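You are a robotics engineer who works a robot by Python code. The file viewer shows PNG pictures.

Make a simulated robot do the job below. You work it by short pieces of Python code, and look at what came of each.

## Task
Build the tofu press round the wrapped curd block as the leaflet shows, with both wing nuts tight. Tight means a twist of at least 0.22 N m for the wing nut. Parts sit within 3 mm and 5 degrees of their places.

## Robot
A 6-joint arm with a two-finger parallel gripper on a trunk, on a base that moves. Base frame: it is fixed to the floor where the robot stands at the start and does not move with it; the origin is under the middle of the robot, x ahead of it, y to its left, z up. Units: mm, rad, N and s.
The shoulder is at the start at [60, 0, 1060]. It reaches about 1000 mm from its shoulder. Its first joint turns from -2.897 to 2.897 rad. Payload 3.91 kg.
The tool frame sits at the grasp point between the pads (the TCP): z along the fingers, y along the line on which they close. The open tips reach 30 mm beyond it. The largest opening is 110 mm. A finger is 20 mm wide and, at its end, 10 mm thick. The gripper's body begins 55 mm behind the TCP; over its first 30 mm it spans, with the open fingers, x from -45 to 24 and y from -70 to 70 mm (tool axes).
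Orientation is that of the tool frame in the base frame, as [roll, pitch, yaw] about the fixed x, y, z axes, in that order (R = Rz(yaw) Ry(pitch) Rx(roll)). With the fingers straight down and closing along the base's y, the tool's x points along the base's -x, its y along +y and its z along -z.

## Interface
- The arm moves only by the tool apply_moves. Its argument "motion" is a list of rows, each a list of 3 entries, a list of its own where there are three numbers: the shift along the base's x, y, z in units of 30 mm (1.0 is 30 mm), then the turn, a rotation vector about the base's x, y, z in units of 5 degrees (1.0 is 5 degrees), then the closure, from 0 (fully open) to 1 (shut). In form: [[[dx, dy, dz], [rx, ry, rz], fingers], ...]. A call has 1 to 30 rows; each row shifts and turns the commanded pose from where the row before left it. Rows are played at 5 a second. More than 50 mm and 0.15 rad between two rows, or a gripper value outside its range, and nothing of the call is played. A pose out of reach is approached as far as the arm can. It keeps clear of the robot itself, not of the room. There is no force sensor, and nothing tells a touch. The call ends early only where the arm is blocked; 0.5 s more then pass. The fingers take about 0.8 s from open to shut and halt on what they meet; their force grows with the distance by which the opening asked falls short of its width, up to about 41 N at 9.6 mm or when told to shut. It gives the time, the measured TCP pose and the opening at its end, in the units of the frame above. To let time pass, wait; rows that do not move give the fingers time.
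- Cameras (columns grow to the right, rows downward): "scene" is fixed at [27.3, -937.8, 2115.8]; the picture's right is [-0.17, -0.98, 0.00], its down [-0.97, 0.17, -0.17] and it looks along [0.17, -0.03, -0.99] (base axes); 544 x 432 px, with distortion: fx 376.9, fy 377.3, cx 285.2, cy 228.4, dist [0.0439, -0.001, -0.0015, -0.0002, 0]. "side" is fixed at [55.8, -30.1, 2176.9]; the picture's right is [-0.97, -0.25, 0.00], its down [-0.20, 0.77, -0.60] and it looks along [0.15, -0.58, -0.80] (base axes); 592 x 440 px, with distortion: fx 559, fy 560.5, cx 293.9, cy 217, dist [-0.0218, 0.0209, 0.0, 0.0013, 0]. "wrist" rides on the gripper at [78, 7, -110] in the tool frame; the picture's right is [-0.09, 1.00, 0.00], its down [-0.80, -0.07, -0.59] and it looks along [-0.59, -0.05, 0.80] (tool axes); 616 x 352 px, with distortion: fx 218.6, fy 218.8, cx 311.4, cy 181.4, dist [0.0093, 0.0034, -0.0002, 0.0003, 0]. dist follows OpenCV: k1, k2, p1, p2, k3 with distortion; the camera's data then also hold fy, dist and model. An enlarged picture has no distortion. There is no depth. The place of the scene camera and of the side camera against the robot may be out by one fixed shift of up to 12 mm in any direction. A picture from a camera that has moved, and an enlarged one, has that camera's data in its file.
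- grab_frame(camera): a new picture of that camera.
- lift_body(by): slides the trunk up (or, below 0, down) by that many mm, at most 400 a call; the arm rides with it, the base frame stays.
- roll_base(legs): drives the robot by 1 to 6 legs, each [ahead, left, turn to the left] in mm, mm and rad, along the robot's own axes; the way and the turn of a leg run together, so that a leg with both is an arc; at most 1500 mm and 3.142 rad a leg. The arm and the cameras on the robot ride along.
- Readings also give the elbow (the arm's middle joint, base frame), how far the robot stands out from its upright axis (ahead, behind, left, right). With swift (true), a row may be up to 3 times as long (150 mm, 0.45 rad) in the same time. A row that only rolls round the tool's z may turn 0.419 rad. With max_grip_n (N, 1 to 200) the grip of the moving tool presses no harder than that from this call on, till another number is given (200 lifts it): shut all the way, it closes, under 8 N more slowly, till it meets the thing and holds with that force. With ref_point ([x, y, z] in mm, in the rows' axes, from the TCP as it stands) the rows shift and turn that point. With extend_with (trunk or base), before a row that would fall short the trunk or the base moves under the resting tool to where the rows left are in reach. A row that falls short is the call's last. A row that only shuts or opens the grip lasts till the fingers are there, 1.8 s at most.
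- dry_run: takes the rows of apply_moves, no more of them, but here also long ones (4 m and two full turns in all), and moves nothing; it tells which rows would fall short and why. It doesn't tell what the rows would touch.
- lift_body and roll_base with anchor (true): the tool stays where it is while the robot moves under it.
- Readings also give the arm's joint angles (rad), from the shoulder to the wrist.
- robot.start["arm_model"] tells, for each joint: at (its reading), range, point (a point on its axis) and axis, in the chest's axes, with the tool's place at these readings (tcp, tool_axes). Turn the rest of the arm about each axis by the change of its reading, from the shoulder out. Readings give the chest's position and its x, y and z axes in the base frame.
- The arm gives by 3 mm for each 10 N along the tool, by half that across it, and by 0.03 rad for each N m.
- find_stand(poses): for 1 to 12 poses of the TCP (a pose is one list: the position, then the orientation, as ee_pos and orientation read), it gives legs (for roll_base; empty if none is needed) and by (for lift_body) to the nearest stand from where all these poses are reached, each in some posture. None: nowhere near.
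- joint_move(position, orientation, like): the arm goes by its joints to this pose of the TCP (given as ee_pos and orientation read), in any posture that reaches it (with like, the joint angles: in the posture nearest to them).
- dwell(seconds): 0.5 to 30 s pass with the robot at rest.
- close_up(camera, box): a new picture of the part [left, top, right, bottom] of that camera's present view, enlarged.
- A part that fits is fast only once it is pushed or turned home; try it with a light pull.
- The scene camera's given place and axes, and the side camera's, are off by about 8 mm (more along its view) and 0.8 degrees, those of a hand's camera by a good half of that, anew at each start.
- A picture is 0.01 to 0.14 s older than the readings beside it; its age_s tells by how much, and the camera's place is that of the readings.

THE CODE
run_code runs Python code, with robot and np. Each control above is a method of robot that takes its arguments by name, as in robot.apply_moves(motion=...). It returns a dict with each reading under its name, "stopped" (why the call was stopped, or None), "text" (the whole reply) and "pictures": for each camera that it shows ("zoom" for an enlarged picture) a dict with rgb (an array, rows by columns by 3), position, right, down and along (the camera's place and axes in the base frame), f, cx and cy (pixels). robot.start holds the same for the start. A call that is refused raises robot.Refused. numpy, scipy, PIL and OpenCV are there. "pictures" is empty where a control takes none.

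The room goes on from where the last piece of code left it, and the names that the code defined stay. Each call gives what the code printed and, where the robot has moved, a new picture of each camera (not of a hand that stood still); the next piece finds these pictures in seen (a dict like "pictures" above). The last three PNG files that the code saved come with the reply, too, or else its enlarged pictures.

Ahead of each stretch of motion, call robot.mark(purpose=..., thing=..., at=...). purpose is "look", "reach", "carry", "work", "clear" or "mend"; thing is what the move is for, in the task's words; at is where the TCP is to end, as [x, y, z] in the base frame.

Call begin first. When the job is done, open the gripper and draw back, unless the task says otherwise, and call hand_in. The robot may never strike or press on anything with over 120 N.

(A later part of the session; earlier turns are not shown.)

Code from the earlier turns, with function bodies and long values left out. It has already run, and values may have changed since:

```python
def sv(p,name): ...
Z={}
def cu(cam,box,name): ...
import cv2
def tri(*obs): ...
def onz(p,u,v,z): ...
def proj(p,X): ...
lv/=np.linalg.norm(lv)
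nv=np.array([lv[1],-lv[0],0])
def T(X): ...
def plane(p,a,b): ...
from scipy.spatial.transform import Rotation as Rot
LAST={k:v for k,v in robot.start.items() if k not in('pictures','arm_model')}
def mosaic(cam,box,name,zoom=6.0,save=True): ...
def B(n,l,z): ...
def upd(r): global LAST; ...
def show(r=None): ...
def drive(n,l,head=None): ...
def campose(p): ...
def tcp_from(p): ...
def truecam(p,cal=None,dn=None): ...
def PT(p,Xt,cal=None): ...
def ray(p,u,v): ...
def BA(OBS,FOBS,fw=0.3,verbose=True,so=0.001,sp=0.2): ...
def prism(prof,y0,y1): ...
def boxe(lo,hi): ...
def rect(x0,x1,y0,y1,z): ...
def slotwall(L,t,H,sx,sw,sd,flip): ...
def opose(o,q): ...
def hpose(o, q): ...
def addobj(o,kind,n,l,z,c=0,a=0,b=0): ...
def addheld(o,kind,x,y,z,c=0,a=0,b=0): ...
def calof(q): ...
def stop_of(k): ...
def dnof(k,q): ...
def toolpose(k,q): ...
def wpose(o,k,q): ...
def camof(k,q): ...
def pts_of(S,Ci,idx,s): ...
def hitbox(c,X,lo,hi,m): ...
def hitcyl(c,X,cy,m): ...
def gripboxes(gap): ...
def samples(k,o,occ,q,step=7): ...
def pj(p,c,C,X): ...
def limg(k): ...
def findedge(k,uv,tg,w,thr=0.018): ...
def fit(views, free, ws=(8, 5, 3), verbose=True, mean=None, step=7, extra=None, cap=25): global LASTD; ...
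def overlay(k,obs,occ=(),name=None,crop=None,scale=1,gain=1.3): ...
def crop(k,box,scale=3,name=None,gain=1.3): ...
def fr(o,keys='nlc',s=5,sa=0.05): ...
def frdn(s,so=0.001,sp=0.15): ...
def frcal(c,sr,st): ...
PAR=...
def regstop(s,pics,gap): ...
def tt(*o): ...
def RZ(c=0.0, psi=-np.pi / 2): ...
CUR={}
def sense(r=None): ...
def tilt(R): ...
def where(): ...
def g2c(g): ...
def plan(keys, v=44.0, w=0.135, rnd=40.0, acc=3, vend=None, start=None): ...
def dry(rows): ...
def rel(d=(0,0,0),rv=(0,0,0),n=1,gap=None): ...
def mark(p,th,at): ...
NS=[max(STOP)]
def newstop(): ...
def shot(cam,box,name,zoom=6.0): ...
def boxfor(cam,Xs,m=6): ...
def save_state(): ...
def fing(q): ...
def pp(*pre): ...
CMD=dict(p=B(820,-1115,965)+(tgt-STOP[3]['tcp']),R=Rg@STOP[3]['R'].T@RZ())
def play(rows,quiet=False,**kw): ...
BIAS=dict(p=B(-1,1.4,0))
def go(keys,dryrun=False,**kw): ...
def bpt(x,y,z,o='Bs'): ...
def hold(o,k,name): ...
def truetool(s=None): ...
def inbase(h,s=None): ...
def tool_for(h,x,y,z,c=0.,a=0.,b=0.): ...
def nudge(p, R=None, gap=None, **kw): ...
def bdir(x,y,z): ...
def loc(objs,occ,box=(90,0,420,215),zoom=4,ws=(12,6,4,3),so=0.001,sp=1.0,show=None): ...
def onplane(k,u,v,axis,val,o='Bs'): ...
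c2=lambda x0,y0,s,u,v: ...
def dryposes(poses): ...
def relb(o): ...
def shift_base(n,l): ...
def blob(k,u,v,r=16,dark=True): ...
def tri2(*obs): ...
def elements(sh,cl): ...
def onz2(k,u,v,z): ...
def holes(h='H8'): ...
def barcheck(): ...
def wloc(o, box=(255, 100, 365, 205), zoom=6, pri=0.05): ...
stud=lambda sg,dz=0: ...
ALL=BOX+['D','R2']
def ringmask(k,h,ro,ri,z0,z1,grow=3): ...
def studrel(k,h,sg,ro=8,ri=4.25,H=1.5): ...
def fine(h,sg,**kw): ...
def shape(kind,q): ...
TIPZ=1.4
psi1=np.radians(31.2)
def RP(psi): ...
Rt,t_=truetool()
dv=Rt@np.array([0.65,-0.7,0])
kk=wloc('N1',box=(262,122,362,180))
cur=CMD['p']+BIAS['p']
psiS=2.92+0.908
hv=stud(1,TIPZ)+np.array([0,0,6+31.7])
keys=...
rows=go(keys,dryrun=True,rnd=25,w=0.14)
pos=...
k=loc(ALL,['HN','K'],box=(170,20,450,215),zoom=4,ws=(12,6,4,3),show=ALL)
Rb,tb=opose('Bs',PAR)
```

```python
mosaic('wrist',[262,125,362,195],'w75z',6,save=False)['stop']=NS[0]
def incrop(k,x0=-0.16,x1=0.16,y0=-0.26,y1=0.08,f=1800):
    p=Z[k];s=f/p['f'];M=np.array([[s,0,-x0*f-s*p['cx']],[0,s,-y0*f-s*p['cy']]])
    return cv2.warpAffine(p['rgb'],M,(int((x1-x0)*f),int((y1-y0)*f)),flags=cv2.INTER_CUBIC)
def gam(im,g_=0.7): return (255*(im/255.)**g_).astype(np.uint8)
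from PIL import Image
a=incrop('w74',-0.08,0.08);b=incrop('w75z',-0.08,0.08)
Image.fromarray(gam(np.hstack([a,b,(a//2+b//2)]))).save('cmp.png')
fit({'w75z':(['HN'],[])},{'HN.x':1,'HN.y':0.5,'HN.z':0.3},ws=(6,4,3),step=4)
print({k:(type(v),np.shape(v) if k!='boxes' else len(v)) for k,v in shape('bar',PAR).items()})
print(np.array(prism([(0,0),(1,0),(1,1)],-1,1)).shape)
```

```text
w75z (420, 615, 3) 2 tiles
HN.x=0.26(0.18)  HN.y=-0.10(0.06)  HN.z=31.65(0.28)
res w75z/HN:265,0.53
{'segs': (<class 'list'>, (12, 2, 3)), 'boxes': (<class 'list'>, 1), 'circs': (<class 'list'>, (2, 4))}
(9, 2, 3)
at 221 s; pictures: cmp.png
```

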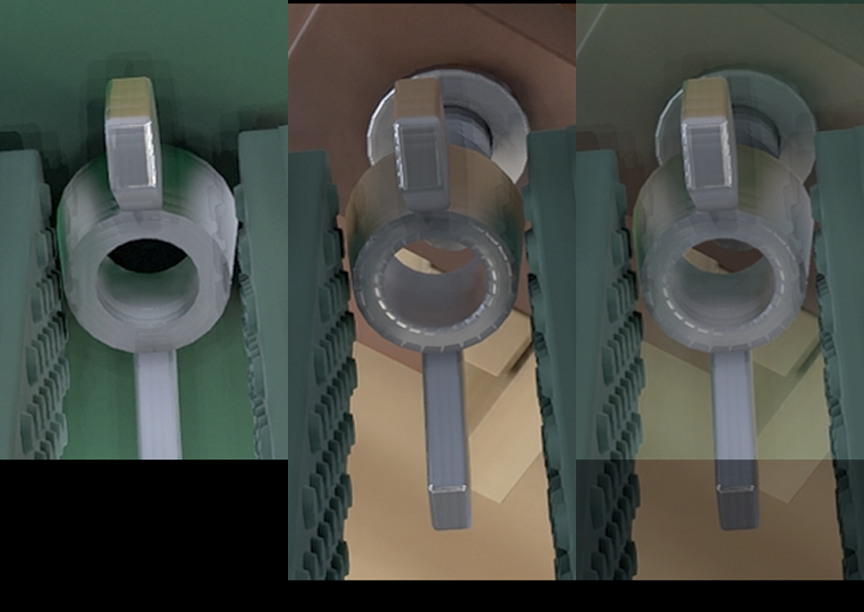

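```python
def nutoff(sg,h='HN',box=(170,20,450,215),show=None):
    k=loc(ALL,[h,'K'],box=box,zoom=4,ws=(10,5,3),show=show)
    Rb,tb=opose('Bs',PAR);o=Rb.T@(wpose(h,k,PAR)[1]-stud(sg,TIPZ))
    Rt,t_=truetool();o2=Rb.T@(t_+Rt@np.array([0,0,30.])-stud(sg,TIPZ))
    print('nut-tip',o.round(2),'axis-tip',o2.round(2));return o
mark('work','wing nut',stud(1,TIPZ)+np.array([0,0,31.7]))
play(rel(bdir(-1.6,0.5,-3.4),n=2))
o=nutoff(1)
p=shot('wrist',[262,122,362,180],'chk',6)
```

```text
t 221.4 TCP [784.6  -71.4  976.74] read [784.8 -71.9 976. ] yaw,lean n,l [-0.8898 -0.     -0.0008] gap 15.3 q [-0.909, 1.197, 0.0, 0.459, 0.0, 1.484, -2.909] chest 1060.3 stop None
   meas-cmd [-0.8   2.77  1.3 ] rot about n,l,z [-0.0008  0.     -0.0054]
w76 (776, 1115, 3) 6 tiles
dn76.0=-0.0002(0.0006)  dn76.1=0.0005(0.0007)  dn76.2=-0.0008(0.0005)  dn76.3=0.14(0.10)  dn76.4=-0.80(0.07)  dn76.5=-0.57(0.15)
res w76/Bs:347,0.26 w76/L1:164,0.22 w76/L2:38,0.80 w76/E1:26,0.54 w76/E2:148,0.33 w76/D:185,1.49 w76/R2:249,0.91
true [785.07 -72.05 976.16] true-cmd [-0.32  2.11  0.73]
nut-tip [ 0.06 -0.59  1.58] axis-tip [-0.17 -0.44  3.23]
chk (352, 615, 3) 1 tiles
at 221 s; pictures: scene, wrist, side, chk.png
```

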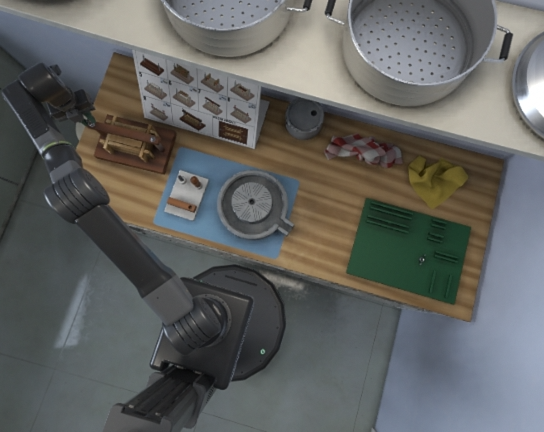

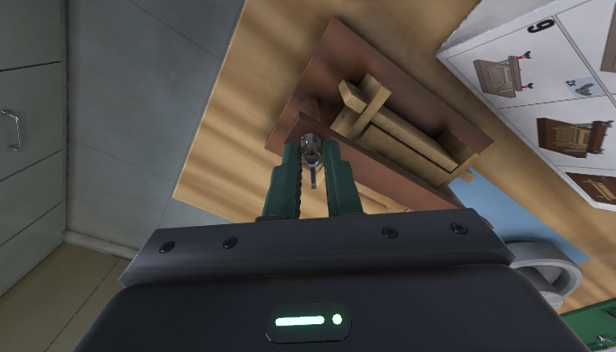

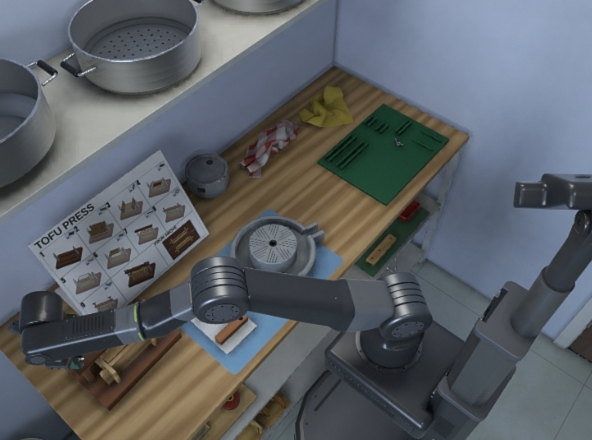

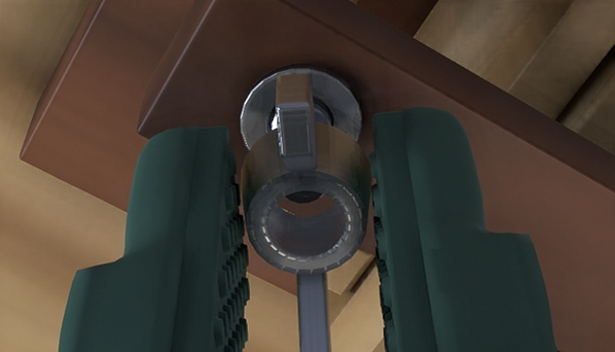

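```python
play(rel(bdir(0.1,0.55,-3.6),n=3))
o=nutoff(1)
mosaic('wrist',[262,125,362,195],'wz',6,save=False)['stop']=NS[0]
a=incrop('w75z',-0.08,0.08);b=incrop('wz',-0.08,0.08)
Image.fromarray(gam(np.hstack([a,b,(a//2+b//2)]))).save('cmp.png')
```

```text
t 222.3 TCP [784.02 -71.07 974.11] read [783.2 -72.1 972.5] yaw,lean n,l [-0.8898  0.     -0.0003] gap 15.3 q [-0.911, 1.197, 0.0, 0.468, 0.0, 1.475, -2.908] chest 1060.3 stop None
   meas-cmd [-0.82  3.02  2.28] rot about n,l,z [-0.0003 -0.     -0.0054]
w77 (776, 1115, 3) 6 tiles
dn77.0=0.0000(0.0006)  dn77.1=0.0002(0.0007)  dn77.2=-0.0005(0.0005)  dn77.3=-0.21(0.10)  dn77.4=-0.39(0.07)  dn77.5=-0.60(0.15)
res w77/Bs:341,0.27 w77/L1:161,0.34 w77/L2:41,0.66 w77/E1:19,0.56 w77/E2:151,0.44 w77/D:173,1.57 w77/R2:245,0.83
true [784.   -71.52 973.51] true-cmd [-0.84  2.58  1.68]
nut-tip [ 0.68  0.44 -1.07] axis-tip [0.44 0.59 0.58]
wz (420, 615, 3) 2 tiles
at 222 s; pictures: scene, wrist, side, cmp.png
```

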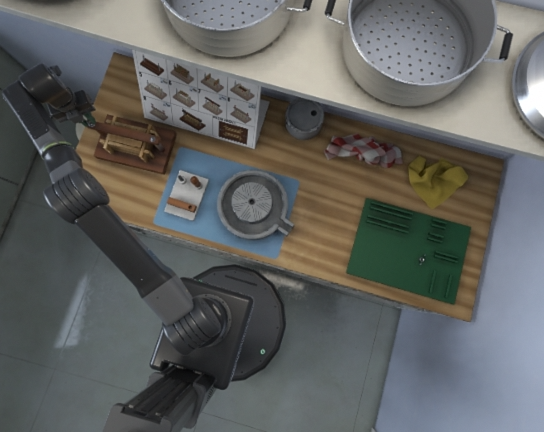

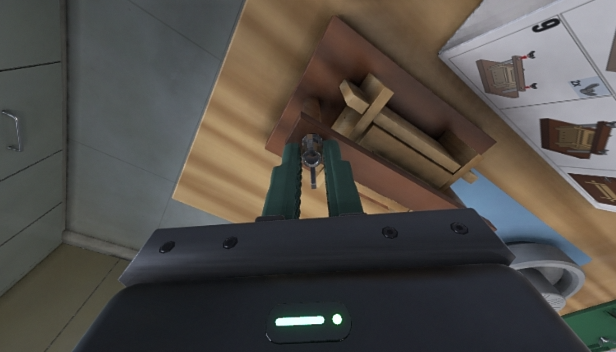

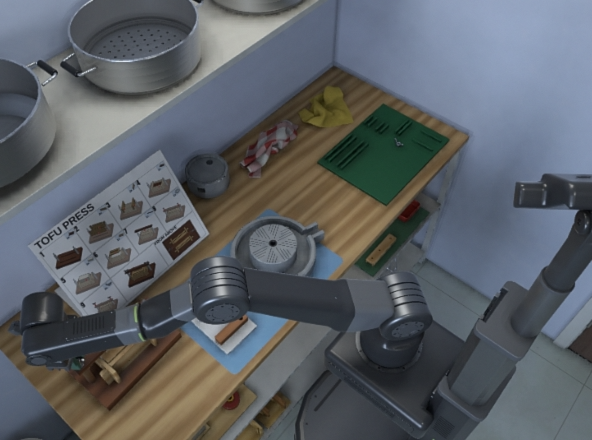

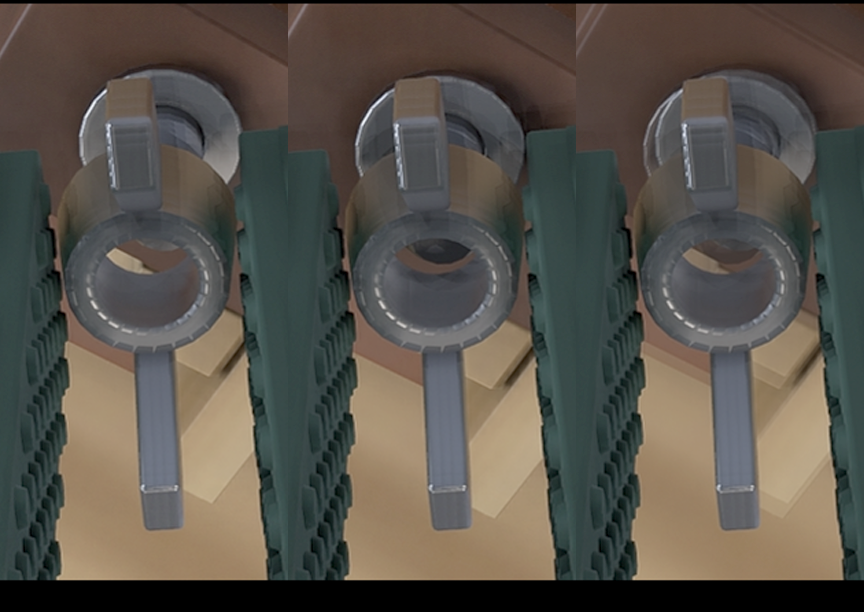

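```python
def roll(ang,n,gap=None):
    # clockwise from above for ang>0, about the commanded tool z
    ax=CMD['R'][:,2]
    c=rel((0,0,0),n=1,gap=gap)[0][2]
    return [[[0,0,0],[float(v) for v in ax*ang/n/np.radians(5)],c] for _ in range(n)]
print(CMD['R'][:,2])
play(rel(bdir(-0.45,-0.3,-2.0),n=2))
o=nutoff(1)
mosaic('wrist',[262,125,362,195],'wz',6,save=False)['stop']=NS[0]
a=incrop('w75z',-0.08,0.08);b=incrop('wz',-0.08,0.08)
Image.fromarray(gam(np.hstack([a,b,(a//2+b//2)]))).save('cmp.png')
```

```text
[-0.  0. -1.]
t 222.9 TCP [784.85 -72.22 970.93] read [784.3 -72.2 972. ] yaw,lean n,l [-0.8891  0.0013 -0.0002] gap 15.3 q [-0.909, 1.199, 0.0, 0.469, 0.0, 1.471, -2.909] chest 1060.3 stop None
   meas-cmd [-0.32  2.3   1.09] rot about n,l,z [-0.0002 -0.0013 -0.0047]
w78 (776, 1115, 3) 6 tiles
dn78.0=0.0002(0.0006)  dn78.1=0.0010(0.0007)  dn78.2=-0.0009(0.0005)  dn78.3=-0.31(0.10)  dn78.4=0.28(0.07)  dn78.5=0.10(0.15)
res w78/Bs:339,0.34 w78/L1:161,0.36 w78/L2:38,0.25 w78/E1:20,0.36 w78/E2:152,0.43 w78/D:176,1.53 w78/R2:238,0.83
true [784.44 -72.11 971.03] true-cmd [-0.72  2.42  1.2 ]
nut-tip [ 0.06  0.02 -3.55] axis-tip [-0.17  0.17 -1.9 ]
wz (420, 615, 3) 2 tiles
at 223 s; pictures: scene, wrist, side, cmp.png
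```

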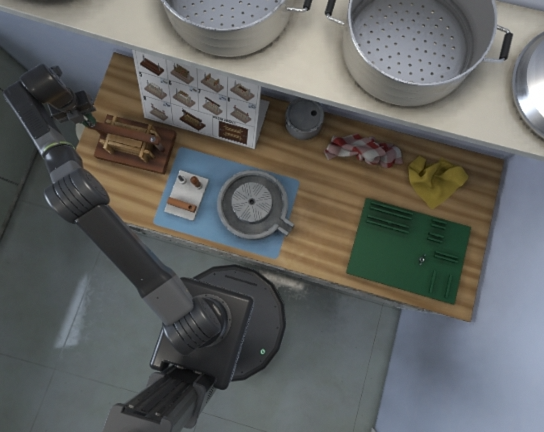

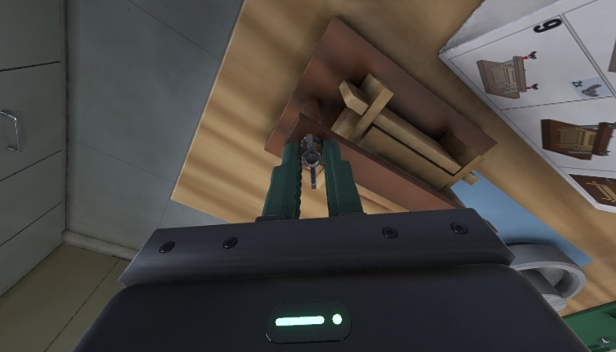

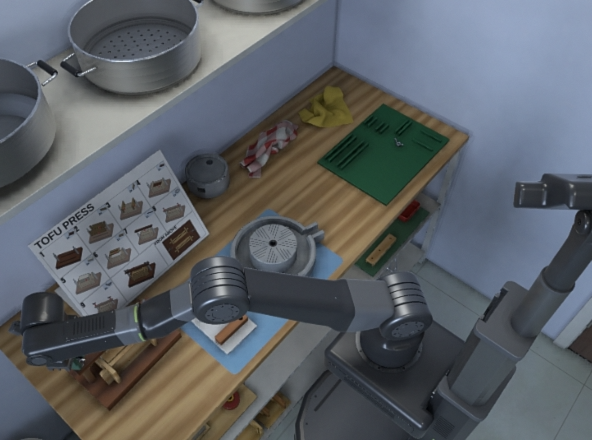

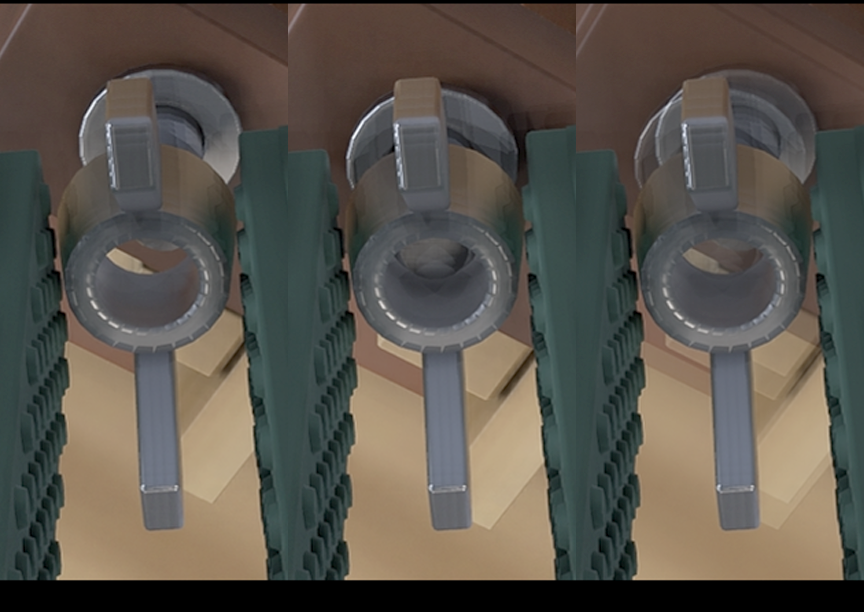

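```python
play(rel(bdir(0.05,-0.05,-3.0),n=3))
o=nutoff(1)
mosaic('wrist',[262,125,362,195],'wz',6,save=False)['stop']=NS[0]
a=incrop('w75z',-0.08,0.08);b=incrop('wz',-0.08,0.08)
Image.fromarray(gam(np.hstack([a,b,(a//2+b//2)]))).save('cmp.png')
```

```text
t 223.8 TCP [786.09 -72.01 968.74] read [784.8 -72.5 968.8] yaw,lean n,l [-0.8884 -0.0011  0.0007] gap 15.3 q [-0.909, 1.201, 0.0, 0.471, 0.0, 1.466, -2.909] chest 1060.3 stop None
   meas-cmd [0.88 2.46 1.91] rot about n,l,z [ 0.0007  0.0011 -0.0041]
w79 (776, 1115, 3) 6 tiles
dn79.0=-0.0001(0.0007)  dn79.1=0.0004(0.0007)  dn79.2=-0.0012(0.0005)  dn79.3=-1.49(0.10)  dn79.4=0.16(0.08)  dn79.5=0.13(0.15)
res w79/Bs:340,0.32 w79/L1:162,0.37 w79/L2:34,0.72 w79/E1:18,0.40 w79/E2:155,0.36 w79/D:151,1.67 w79/R2:237,0.89
true [784.68 -72.52 968.87] true-cmd [-0.53  1.95  2.04]
nut-tip [-0.33 -0.14 -5.71] axis-tip [-0.57  0.01 -4.06]
wz (420, 615, 3) 2 tiles
at 224 s; pictures: scene, wrist, side, cmp.png
```

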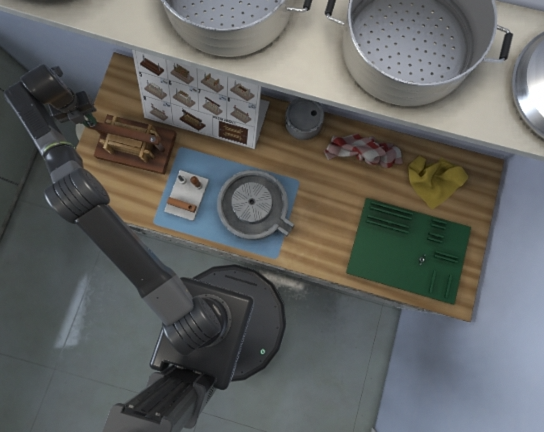

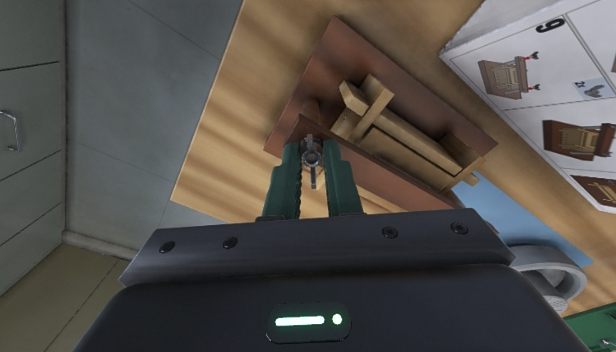

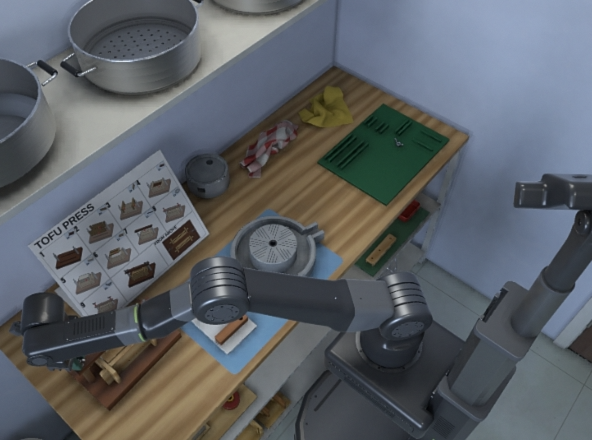

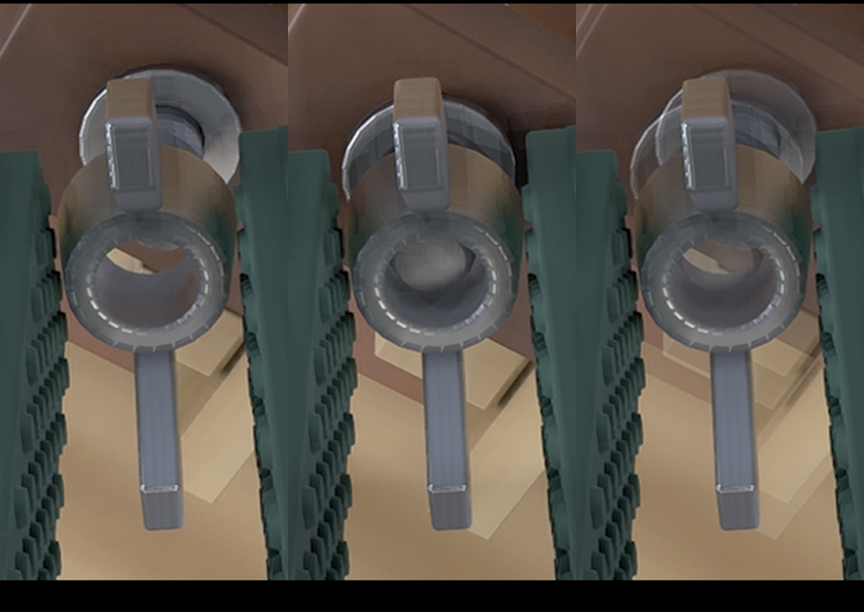

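```python
play(rel(bdir(0.2,0.0,-2.5),n=2))
o=nutoff(1)
mosaic('wrist',[262,125,362,195],'wz',6,save=False)['stop']=NS[0]
a=incrop('w75z',-0.08,0.08);b=incrop('wz',-0.08,0.08)
Image.fromarray(gam(np.hstack([a,b,(a//2+b//2)]))).save('cmp.png')
```

```text
t 224.8 TCP [784.92 -71.87 967.07] read [783.3 -72.2 967.6] yaw,lean n,l [-0.8894 -0.0029  0.0005] gap 15.2 q [-0.909, 1.204, 0.0, 0.471, 0.003, 1.464, -2.911] chest 1060.3 stop None
   meas-cmd [-0.28  2.4   2.73] rot about n,l,z [ 0.0005  0.0029 -0.005 ]
w80 (776, 1115, 3) 6 tiles
dn80.0=0.0004(0.0006)  dn80.1=0.0012(0.0007)  dn80.2=0.0001(0.0005)  dn80.3=-0.82(0.09)  dn80.4=-0.04(0.07)  dn80.5=-0.73(0.15)
res w80/Bs:340,0.32 w80/L1:163,0.33 w80/L2:16,0.64 w80/E1:16,0.45 w80/E2:158,0.47 w80/D:159,1.58 w80/R2:232,0.91
true [784.2  -72.27 966.34] true-cmd [-1.    2.01  2.01]
nut-tip [-0.05  0.41 -8.24] axis-tip [-0.29  0.55 -6.59]
wz (420, 615, 3) 2 tiles
at 225 s; pictures: scene, wrist, side, cmp.png
```

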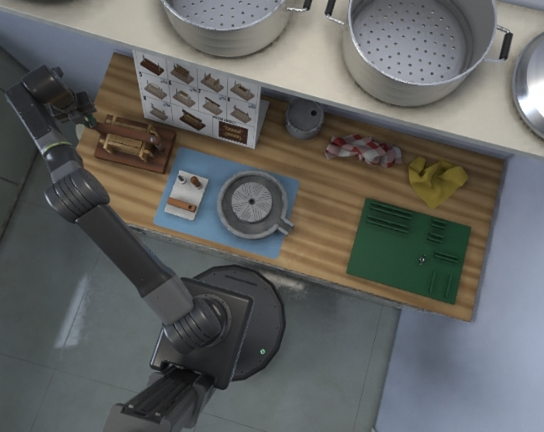

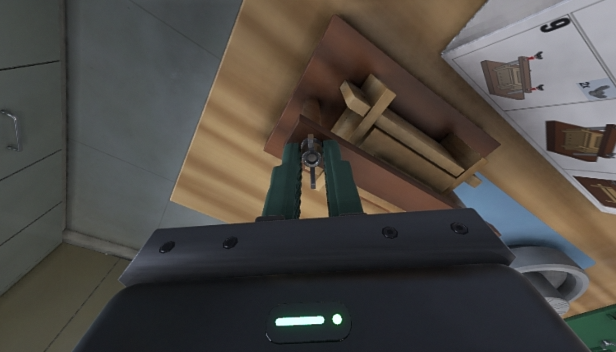

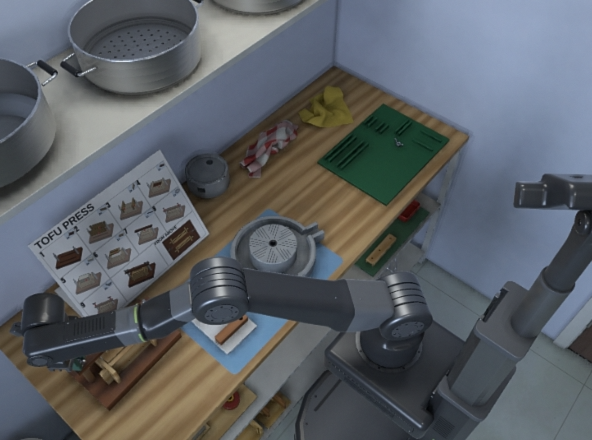

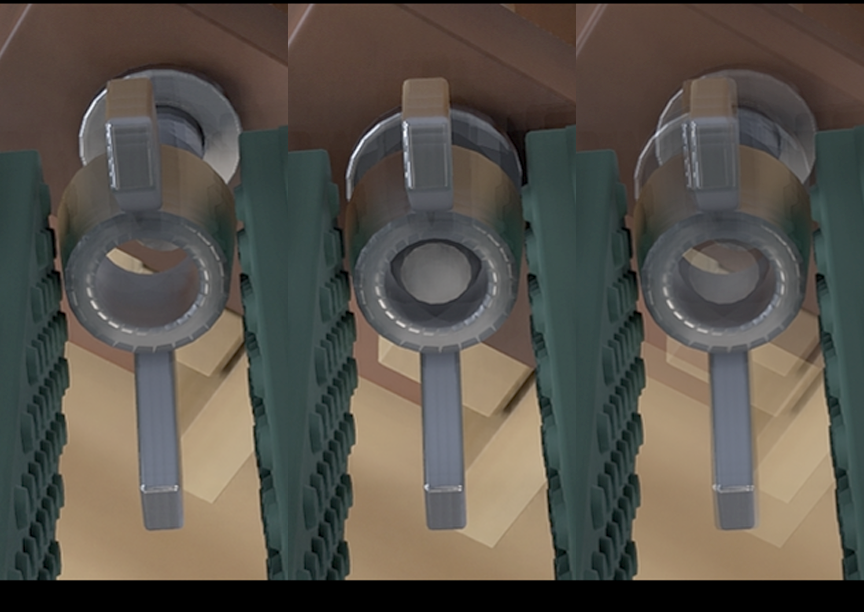

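```python
play(rel(bdir(0.0,-0.2,-2.5),n=2))
o=nutoff(1)
mosaic('wrist',[262,125,362,195],'wz',6,save=False)['stop']=NS[0]
a=incrop('w75z',-0.08,0.08);b=incrop('wz',-0.08,0.08)
Image.fromarray(gam(np.hstack([a,b,(a//2+b//2)]))).save('cmp.png')
```

```text
t 225.4 TCP [784.94 -71.91 967.02] read [783.3 -72.3 967.6] yaw,lean n,l [-0.8893 -0.0015  0.0017] gap 15.2 q [-0.909, 1.204, 0.0, 0.471, 0.003, 1.463, -2.911] chest 1060.4 stop None
   meas-cmd [-0.46  2.35  5.19] rot about n,l,z [ 0.0017  0.0015 -0.0049]
w81 (776, 1115, 3) 6 tiles
dn81.0=0.0004(0.0006)  dn81.1=0.0012(0.0007)  dn81.2=0.0001(0.0005)  dn81.3=-0.89(0.10)  dn81.4=-0.01(0.07)  dn81.5=-0.69(0.16)
res w81/Bs:344,0.32 w81/L1:163,0.32 w81/L2:15,0.63 w81/E1:16,0.46 w81/E2:159,0.51 w81/D:155,1.57 w81/R2:231,0.92
true [784.15 -72.31 966.33] true-cmd [-1.25  1.95  4.49]
nut-tip [-0.06  0.42 -8.25] axis-tip [-0.29  0.56 -6.6 ]
wz (420, 615, 3) 2 tiles
at 225 s; pictures: scene, wrist, side, cmp.png
```

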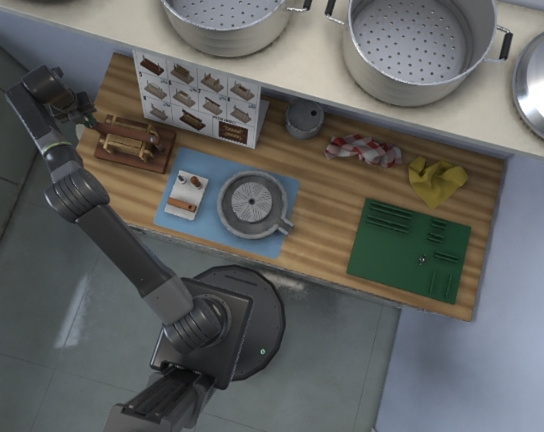

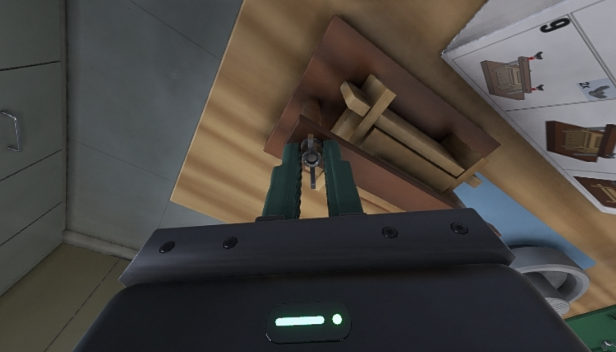

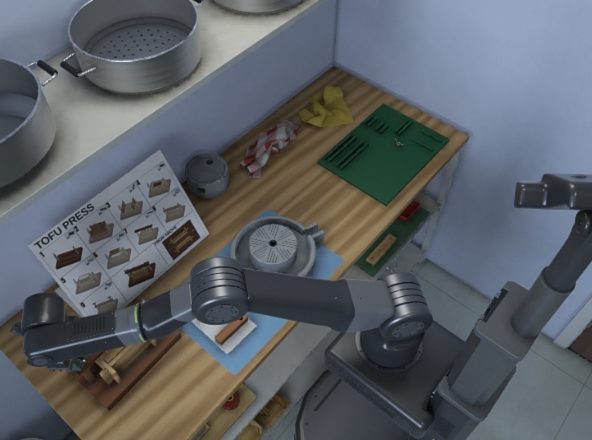

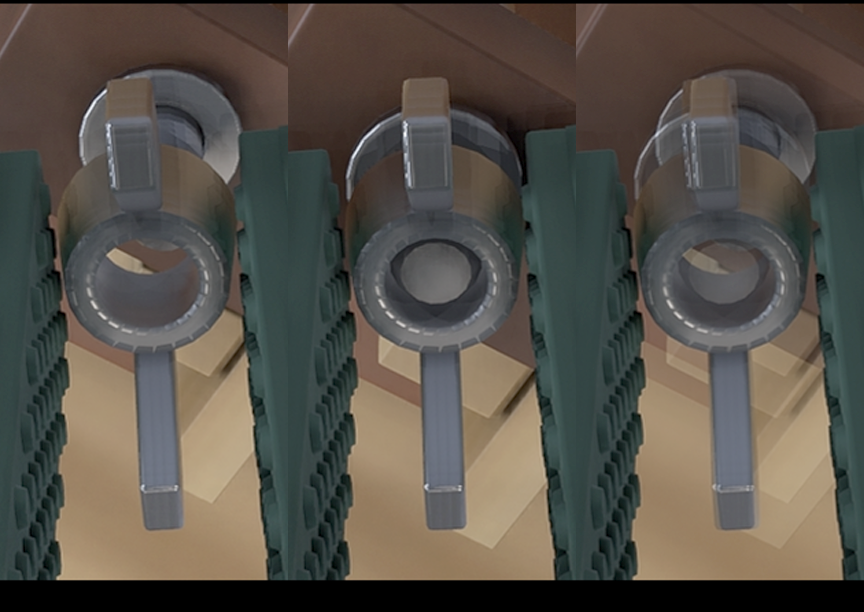

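```python
def cmpw(ref='w75z',name='cmp.png'):
    mosaic('wrist',[262,125,362,195],'wz%d'%NS[0],6,save=False)['stop']=NS[0]
    a=incrop(ref,-0.08,0.08);b=incrop('wz%d'%NS[0],-0.12,0.12)
    Image.fromarray(gam(np.hstack([a,b]))).save(name)
LOG=[]
def logq():
    q=LAST['joint angles'];er=Rot.from_matrix(CUR['R']@CMD['R'].T).as_rotvec();Rt,t_=truetool();et=Rot.from_matrix(Rt@CMD['R'].T).as_rotvec()
    LOG.append((NS[0],q[-1],er[2],et[2],t_[2]));print('q7',q[-1],'q1',q[0],'yaw lag meas',round(er[2],4),'true',round(et[2],4))
logq()
play(roll(2.9,7))
o=nutoff(1);logq();cmpw()
```

```text
q7 -2.911 q1 -0.909 yaw lag meas -0.0049 true -0.0048
t 227.2 TCP [785.69 -72.19 966.98] read [784.8 -72.  966.4] yaw,lean n,l [2.4995 0.0047 0.0023] gap 15.3 q [-0.911, 1.203, 0.0, 0.476, -0.002, 1.454, -0.016] chest 1060.3 stop None
   meas-cmd [0.29 2.08 5.14] rot about n,l,z [ 0.0023 -0.0047  0.0007]
w82 (776, 1115, 3) 6 tiles
dn82.0=0.0000(0.0008)  dn82.1=0.0000(0.0006)  dn82.2=0.0003(0.0006)  dn82.3=-1.08(0.07)  dn82.4=0.75(0.08)  dn82.5=-0.37(0.14)
res w82/Bs:250,0.36 w82/L1:161,0.88 w82/L2:118,0.08 w82/E2:150,0.63 w82/D:150,0.56 w82/R2:449,0.61
true [784.39 -71.99 966.61] true-cmd [-1.01  2.28  4.77]
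nut-tip [-0.24  0.17 -7.97] axis-tip [ 0.03  0.08 -6.33]
q7 -0.016 q1 -0.911 yaw lag meas 0.0007 true 0.001
wz82 (420, 615, 3) 2 tiles
at 227 s; pictures: scene, wrist, side, cmp.png
```

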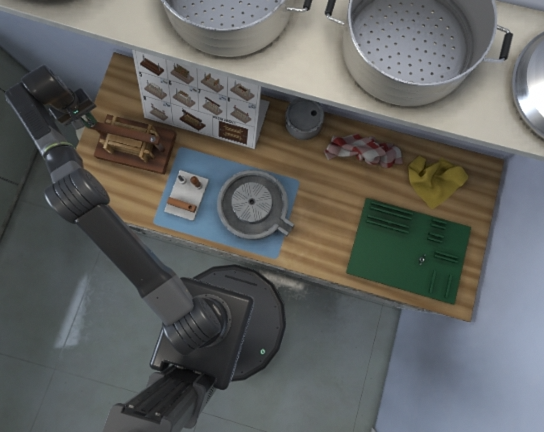

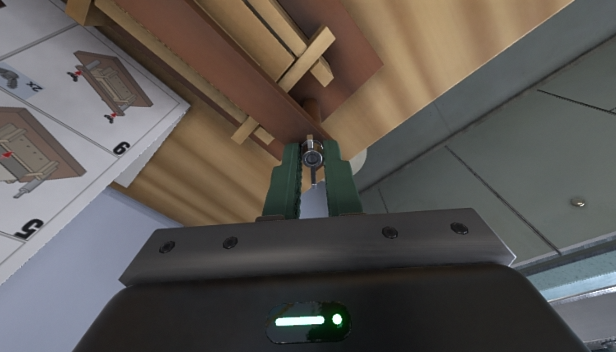

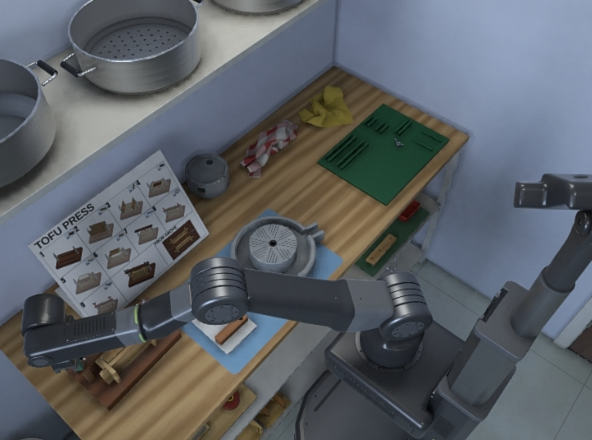

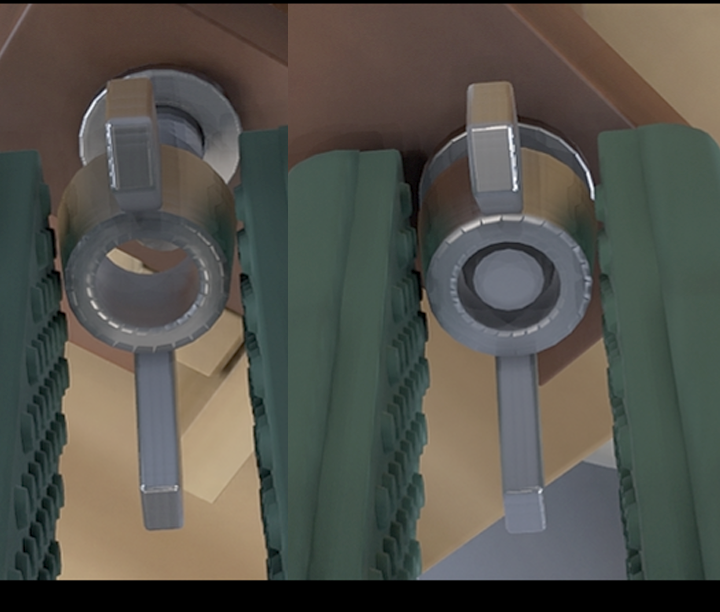

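```python
print(shape('tip',PAR))
from scipy.optimize import least_squares
from scipy.ndimage import map_coordinates, gaussian_filter
def toolcam(k):
    c,C=camof(k,PAR);Rt,tt_=toolpose(k,PAR);return Rt.T@(c-tt_),Rt.T@C
def rectify(k,z,half=11,s=25,x0=0,y0=0):
    # picture seen on the plane tool z=const; rows: -x, cols: +y
    c,C=toolcam(k);p=Z[k];n=int(2*half*s)
    yy,xx=np.meshgrid(y0+(np.arange(n)-n/2)/s,x0-(np.arange(n)-n/2)/s)
    X=np.stack([xx,yy,np.full_like(xx,z)],-1)-c;Xc=X@C
    u=Xc[...,0]/Xc[...,2]*p['f']+p['cx'];v=Xc[...,1]/Xc[...,2]*p['f']+p['cy']
    return cv2.remap(p['rgb'],u.astype(np.float32),v.astype(np.float32),cv2.INTER_CUBIC)
def circ(im,r,s=25,rng=3.0,c0=(0,0),pol=0,ang=None):
    g_=gaussian_filter(np.log(im.astype(float).mean(2)+15),1.5);n=im.shape[0];th=np.linspace(0,2*np.pi,90,endpoint=False) if ang is None else np.radians(ang)
    best=(-1,0,0)
    def sc(x,y):
        o=map_coordinates(g_,[n/2-s*(x+(r+0.12)*np.cos(th)),n/2+s*(y+(r+0.12)*np.sin(th))],order=1)
        i=map_coordinates(g_,[n/2-s*(x+(r-0.12)*np.cos(th)),n/2+s*(y+(r-0.12)*np.sin(th))],order=1)
        dd=i-o;return np.mean(np.minimum(np.abs(dd) if pol==0 else pol*dd,0.25))
    for st,R_ in((0.1,rng),(0.02,0.12)):
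        cx,cy=(c0 if st==0.1 else best[1:])
        for x in np.arange(cx-R_,cx+R_+1e-6,st):
            for y in np.arange(cy-min(R_,1.2),cy+min(R_,1.2)+1e-6,st):
                v=sc(x,y)
                if v>best[0]: best=(v,x,y)
    return best
def depth(k,zt=22.15):
    im=rectify(k,zt);a=circ(im,4.28,rng=1.5);b=circ(im,3.0,rng=3.5,c0=a[1:],pol=1)
    c,_=toolcam(k);tn=(c[0]-a[1])/(zt-c[2]);dz=(b[1]-a[1])/tn
    im=gam(im).copy();n=im.shape[0]
    for (v,x,y),r in((a,4.28),(b,3.0),(a,7.0)):
        for th in np.linspace(0,2*np.pi,40): cv2.circle(im,(int(n/2+25*(y+r*np.sin(th))),int(n/2-25*(x+r*np.cos(th)))),1,(0,255,255),-1)
    print(k,'rim',np.round(a,2),'tip',np.round(b,2),'tip below rim',round(dz,2),'=> on stud',round(9.51-dz,2));return im
Z['wz81']=Z['wz']
Image.fromarray(np.hstack([depth('wz81'),depth('wz82')])).save('dep.png')
```

```text
{'circs': [(0, 0, 0, 3.0)]}
wz81 rim [ 0.23  0.2  -0.1 ] tip [0.25 1.24 0.02] tip below rim 1.74 => on stud 7.77
wz82 rim [ 0.25 -0.02 -0.06] tip [ 0.25  0.58 -0.06] tip below rim 1.0 => on stud 8.51
at 227 s; pictures: dep.png
```

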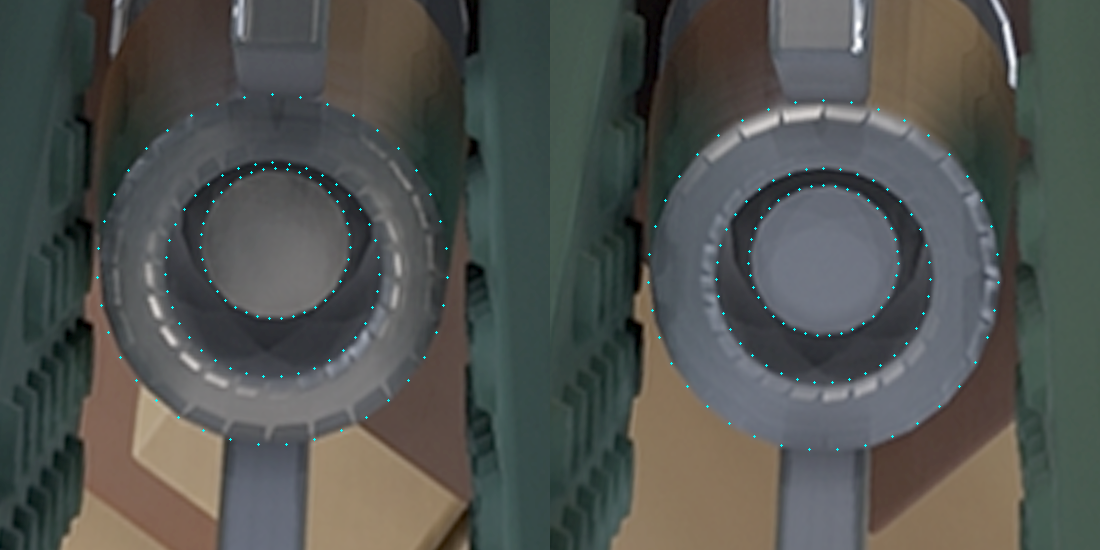

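```python
play(roll(2.92,7))
o=nutoff(1);logq();cmpw()
Image.fromarray(np.hstack([depth('wz81'),depth('wz%d'%NS[0])])).save('dep.png')
```

```text
t 229.2 TCP [785.03 -70.85 965.48] read [785.  -71.8 965.5] yaw,lean n,l [-0.4304  0.0022 -0.0009] gap 14.3 q [-0.911, 1.206, 0.0, 0.475, -0.003, 1.459, 2.916] chest 1060.3 stop None
   meas-cmd [-0.37  3.42  3.64] rot about n,l,z [-0.0009 -0.0022 -0.0091]
w83 (776, 1115, 3) 6 tiles
dn83.0=-0.0010(0.0006)  dn83.1=-0.0002(0.0007)  dn83.2=0.0001(0.0005)  dn83.3=-0.87(0.09)  dn83.4=-0.39(0.08)  dn83.5=-0.42(0.15)
res w83/Bs:405,0.25 w83/L1:146,0.46 w83/L2:31,0.24 w83/E1:41,0.88 w83/E2:119,0.29 w83/D:88,0.94 w83/R2:81,0.83
true [784.42 -71.58 965.05] true-cmd [-0.98  2.68  3.22]
nut-tip [ 0.59  0.06 -9.53] axis-tip [ 0.31  0.1  -7.88]
q7 2.916 q1 -0.911 yaw lag meas -0.0091 true -0.009
wz83 (420, 615, 3) 2 tiles
wz81 rim [ 0.23  0.2  -0.1 ] tip [0.25 1.24 0.02] tip below rim 1.74 => on stud 7.77
wz83 rim [ 0.24 -0.74 -0.04] tip [ 0.25 -0.54 -0.04] tip below rim 0.33 => on stud 9.18
at 229 s; pictures: scene, wrist, side, cmp.png, dep.png
```

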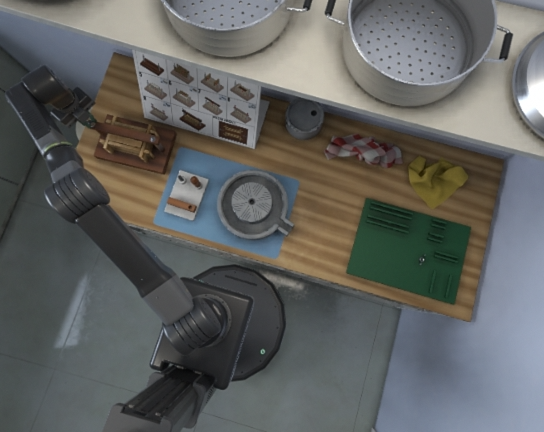

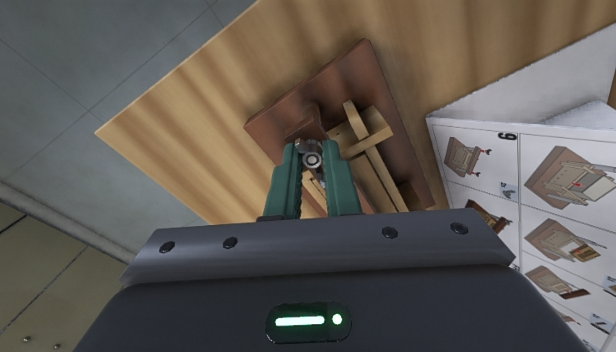

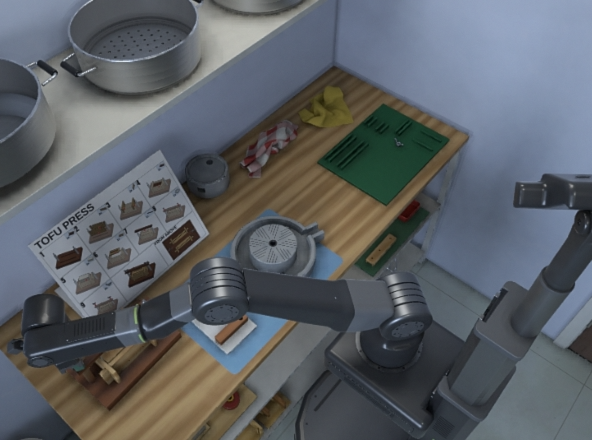

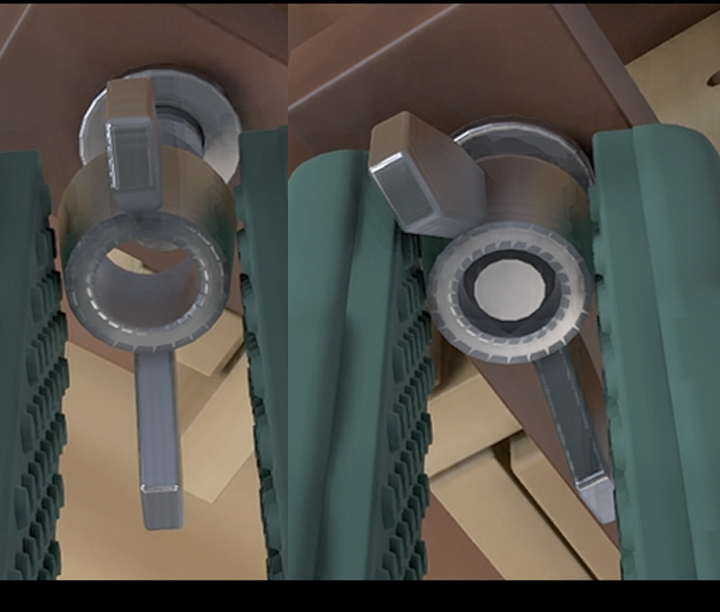

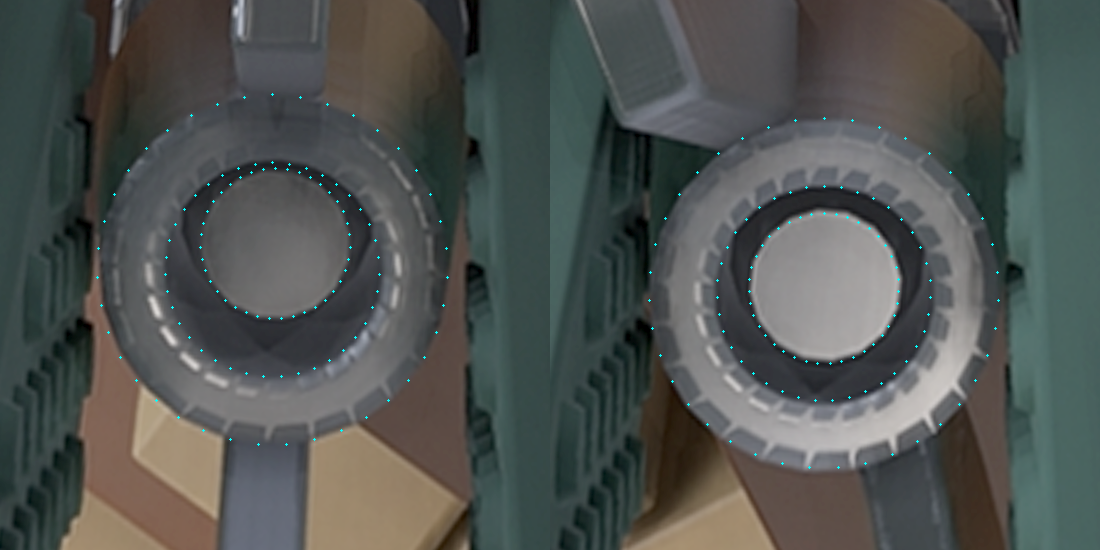

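```python
def roll(ang,n,gap=None,d=(0,0,0)):
    ax=CMD['R'][:,2]
    c=rel((0,0,0),n=1,gap=gap)[0][2]
    sh=B(*d)/n/30
    return [[[float(v) for v in sh],[float(v) for v in ax*ang/n/np.radians(5)],c] for _ in range(n)]
print(B(1,0,0),B(0,0,1),rel((0,0,0),n=1,gap=48))
rows=rel((0,0,0),n=1,gap=48)+roll(-5.87,15,gap=48,d=(0,-0.2,1.5))
dry(rows)
try:
    play(rows)
except robot.Refused as e:
    print('REFUSED',e)
o=nutoff(1);logq();cmpw()
```

```text
[ 0.89890127 -0.43815123  0.        ] [0. 0. 1.] [[[0.0, 0.0, 0.0], [np.float64(0.0), np.float64(0.0), np.float64(0.0)], 0.5636363636363637]]
16 rows: every row is in reach
t 233.4 TCP [784.95 -71.43 965.85] read [784.7 -72.5 964.2] yaw,lean n,l [-0.8409 -0.0058  0.0024] gap 47.5 q [-0.908, 1.206, 0.0, 0.473, 0.005, 1.463, -2.962] chest 1060.3 stop None
   meas-cmd [-0.45  3.04  2.52] rot about n,l,z [ 0.0024  0.0058 -0.0065]
w84 (776, 1115, 3) 6 tiles
dn84.0=-0.0002(0.0006)  dn84.1=0.0007(0.0006)  dn84.2=0.0008(0.0005)  dn84.3=-0.43(0.08)  dn84.4=-0.96(0.07)  dn84.5=-1.11(0.14)
res w84/Bs:365,0.29 w84/L1:167,0.39 w84/L2:39,0.51 w84/E1:22,0.54 w84/E2:153,0.45 w84/D:151,1.55 w84/R2:162,0.54
true [784.99 -72.48 964.74] true-cmd [-0.41  1.98  1.41]
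nut-tip [-0.24 -0.29 -9.84] axis-tip [-0.49 -0.16 -8.19]
q7 -2.962 q1 -0.908 yaw lag meas -0.0065 true -0.0057
wz84 (420, 615, 3) 2 tiles
at 233 s; pictures: scene, wrist, side, cmp.png
```

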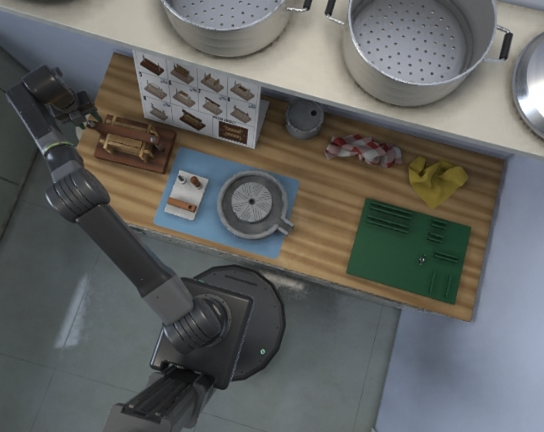

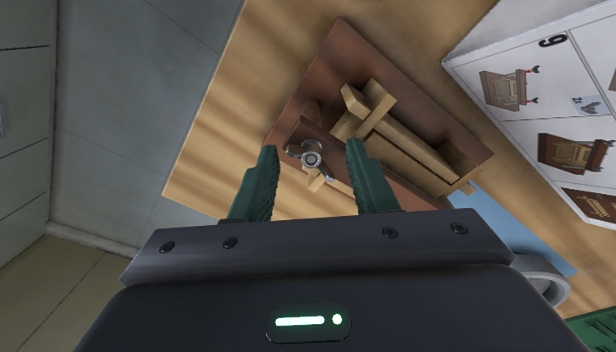

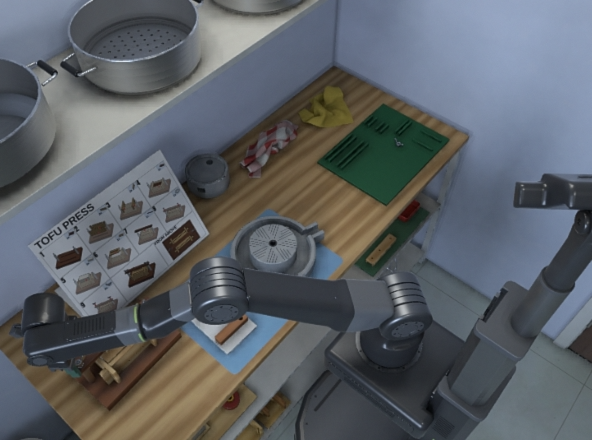

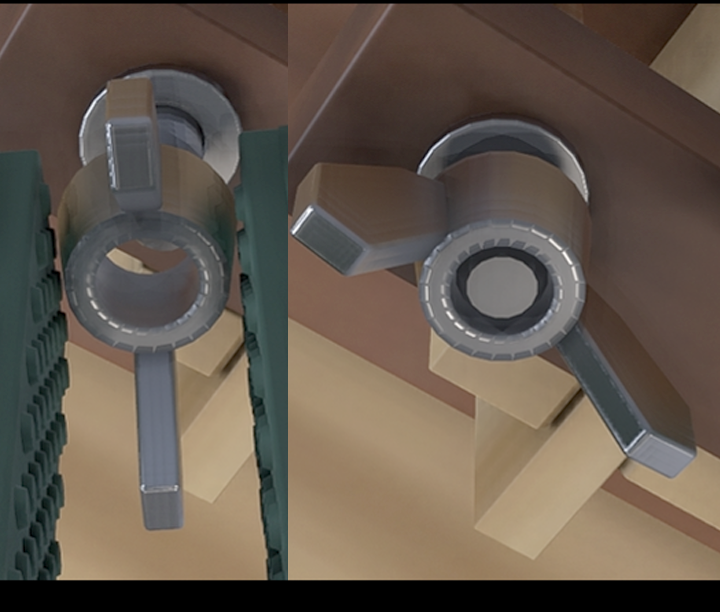

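```python
def nutstate(sg,guess=None,k=None,save=True):
    k=k or 'wz%d'%NS[0]
    Rt,tt_=toolpose(k,PAR);tip=Rt.T@(stud(sg,TIPZ)-tt_)
    im=rectify(k,tip[2],half=12)
    b=circ(im,3.0,rng=1.5,c0=(tip[0],tip[1]),pol=0)
    g_=gaussian_filter(np.log(Z[k]['rgb'].astype(float).mean(2)+15),0.8);c,C=toolcam(k);p=Z[k]
    def smp(X):
        Xc=(X-c)@C;return map_coordinates(g_,[Xc[:,1]/Xc[:,2]*p['f']+p['cy'],Xc[:,0]/Xc[:,2]*p['f']+p['cx']],order=1)
    th=np.radians(np.r_[0:360:4]);res=[]
    zs=np.arange(-2.5,7.5,0.05) if guess is None else np.arange(guess-9.51-1.5,guess-9.51+1.5,0.05)
    def ring(r,z): return np.c_[b[1]+r*np.cos(th),b[2]+r*np.sin(th),np.full_like(th,tip[2]+z)]
    for z in zs:
        res.append(sum(np.mean(np.minimum(np.abs(smp(ring(r+.15,z))-smp(ring(r-.15,z))),0.25)) for r in(7.0,4.28)))
    z=zs[np.argmax(res)]
    im2=gam(rectify(k,tip[2]+z-8.3,half=24,s=12.5)).copy()
    im=gam(rectify(k,tip[2]+z,half=12)).copy();n=im.shape[0]
    for r in(7.0,4.28):
        for t in th[::3]: cv2.circle(im,(int(n/2+25*(b[2]+r*np.sin(t))),int(n/2-25*(b[1]+r*np.cos(t)))),1,(0,255,255),-1)
    for a_ in range(0,360,10):
        t=np.radians(a_);pt=(int(300+12.5*(b[2]-22*np.sin(t))),int(300-12.5*(b[1]+22*np.cos(t))));cv2.circle(im2,pt,3 if a_%30==0 else 1,(255,255,0),-1)
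    print(k,'stud in tool: model',tip.round(2),'seen',np.round(b[1:],2),'nut on stud',round(9.51+z,2),'(seat at 14.8)','nut bottom at tool z',round(tip[2]+z+9.51,2))
    if save: Image.fromarray(np.hstack([im,im2])).save('nut.png')
    return 9.51+z
for k_ in ['wz81','wz82','wz83','wz84']: nutstate(1,k=k_)
```

```text
wz81 stud in tool: model [ 0.62  0.08 23.39] seen [ 0.5  -0.04] nut on stud 7.81 (seat at 14.8) nut bottom at tool z 31.2
wz82 stud in tool: model [-0.06 -0.09 23.67] seen [-0.36 -0.09] nut on stud 8.56 (seat at 14.8) nut bottom at tool z 32.23
wz83 stud in tool: model [-0.24  0.26 22.12] seen [-0.44 -0.04] nut on stud 8.86 (seat at 14.8) nut bottom at tool z 30.98
wz84 stud in tool: model [ 0.15 -0.53 21.81] seen [ 0.05 -0.63] nut on stud 8.91 (seat at 14.8) nut bottom at tool z 30.72
at 233 s; pictures: nut.png
```

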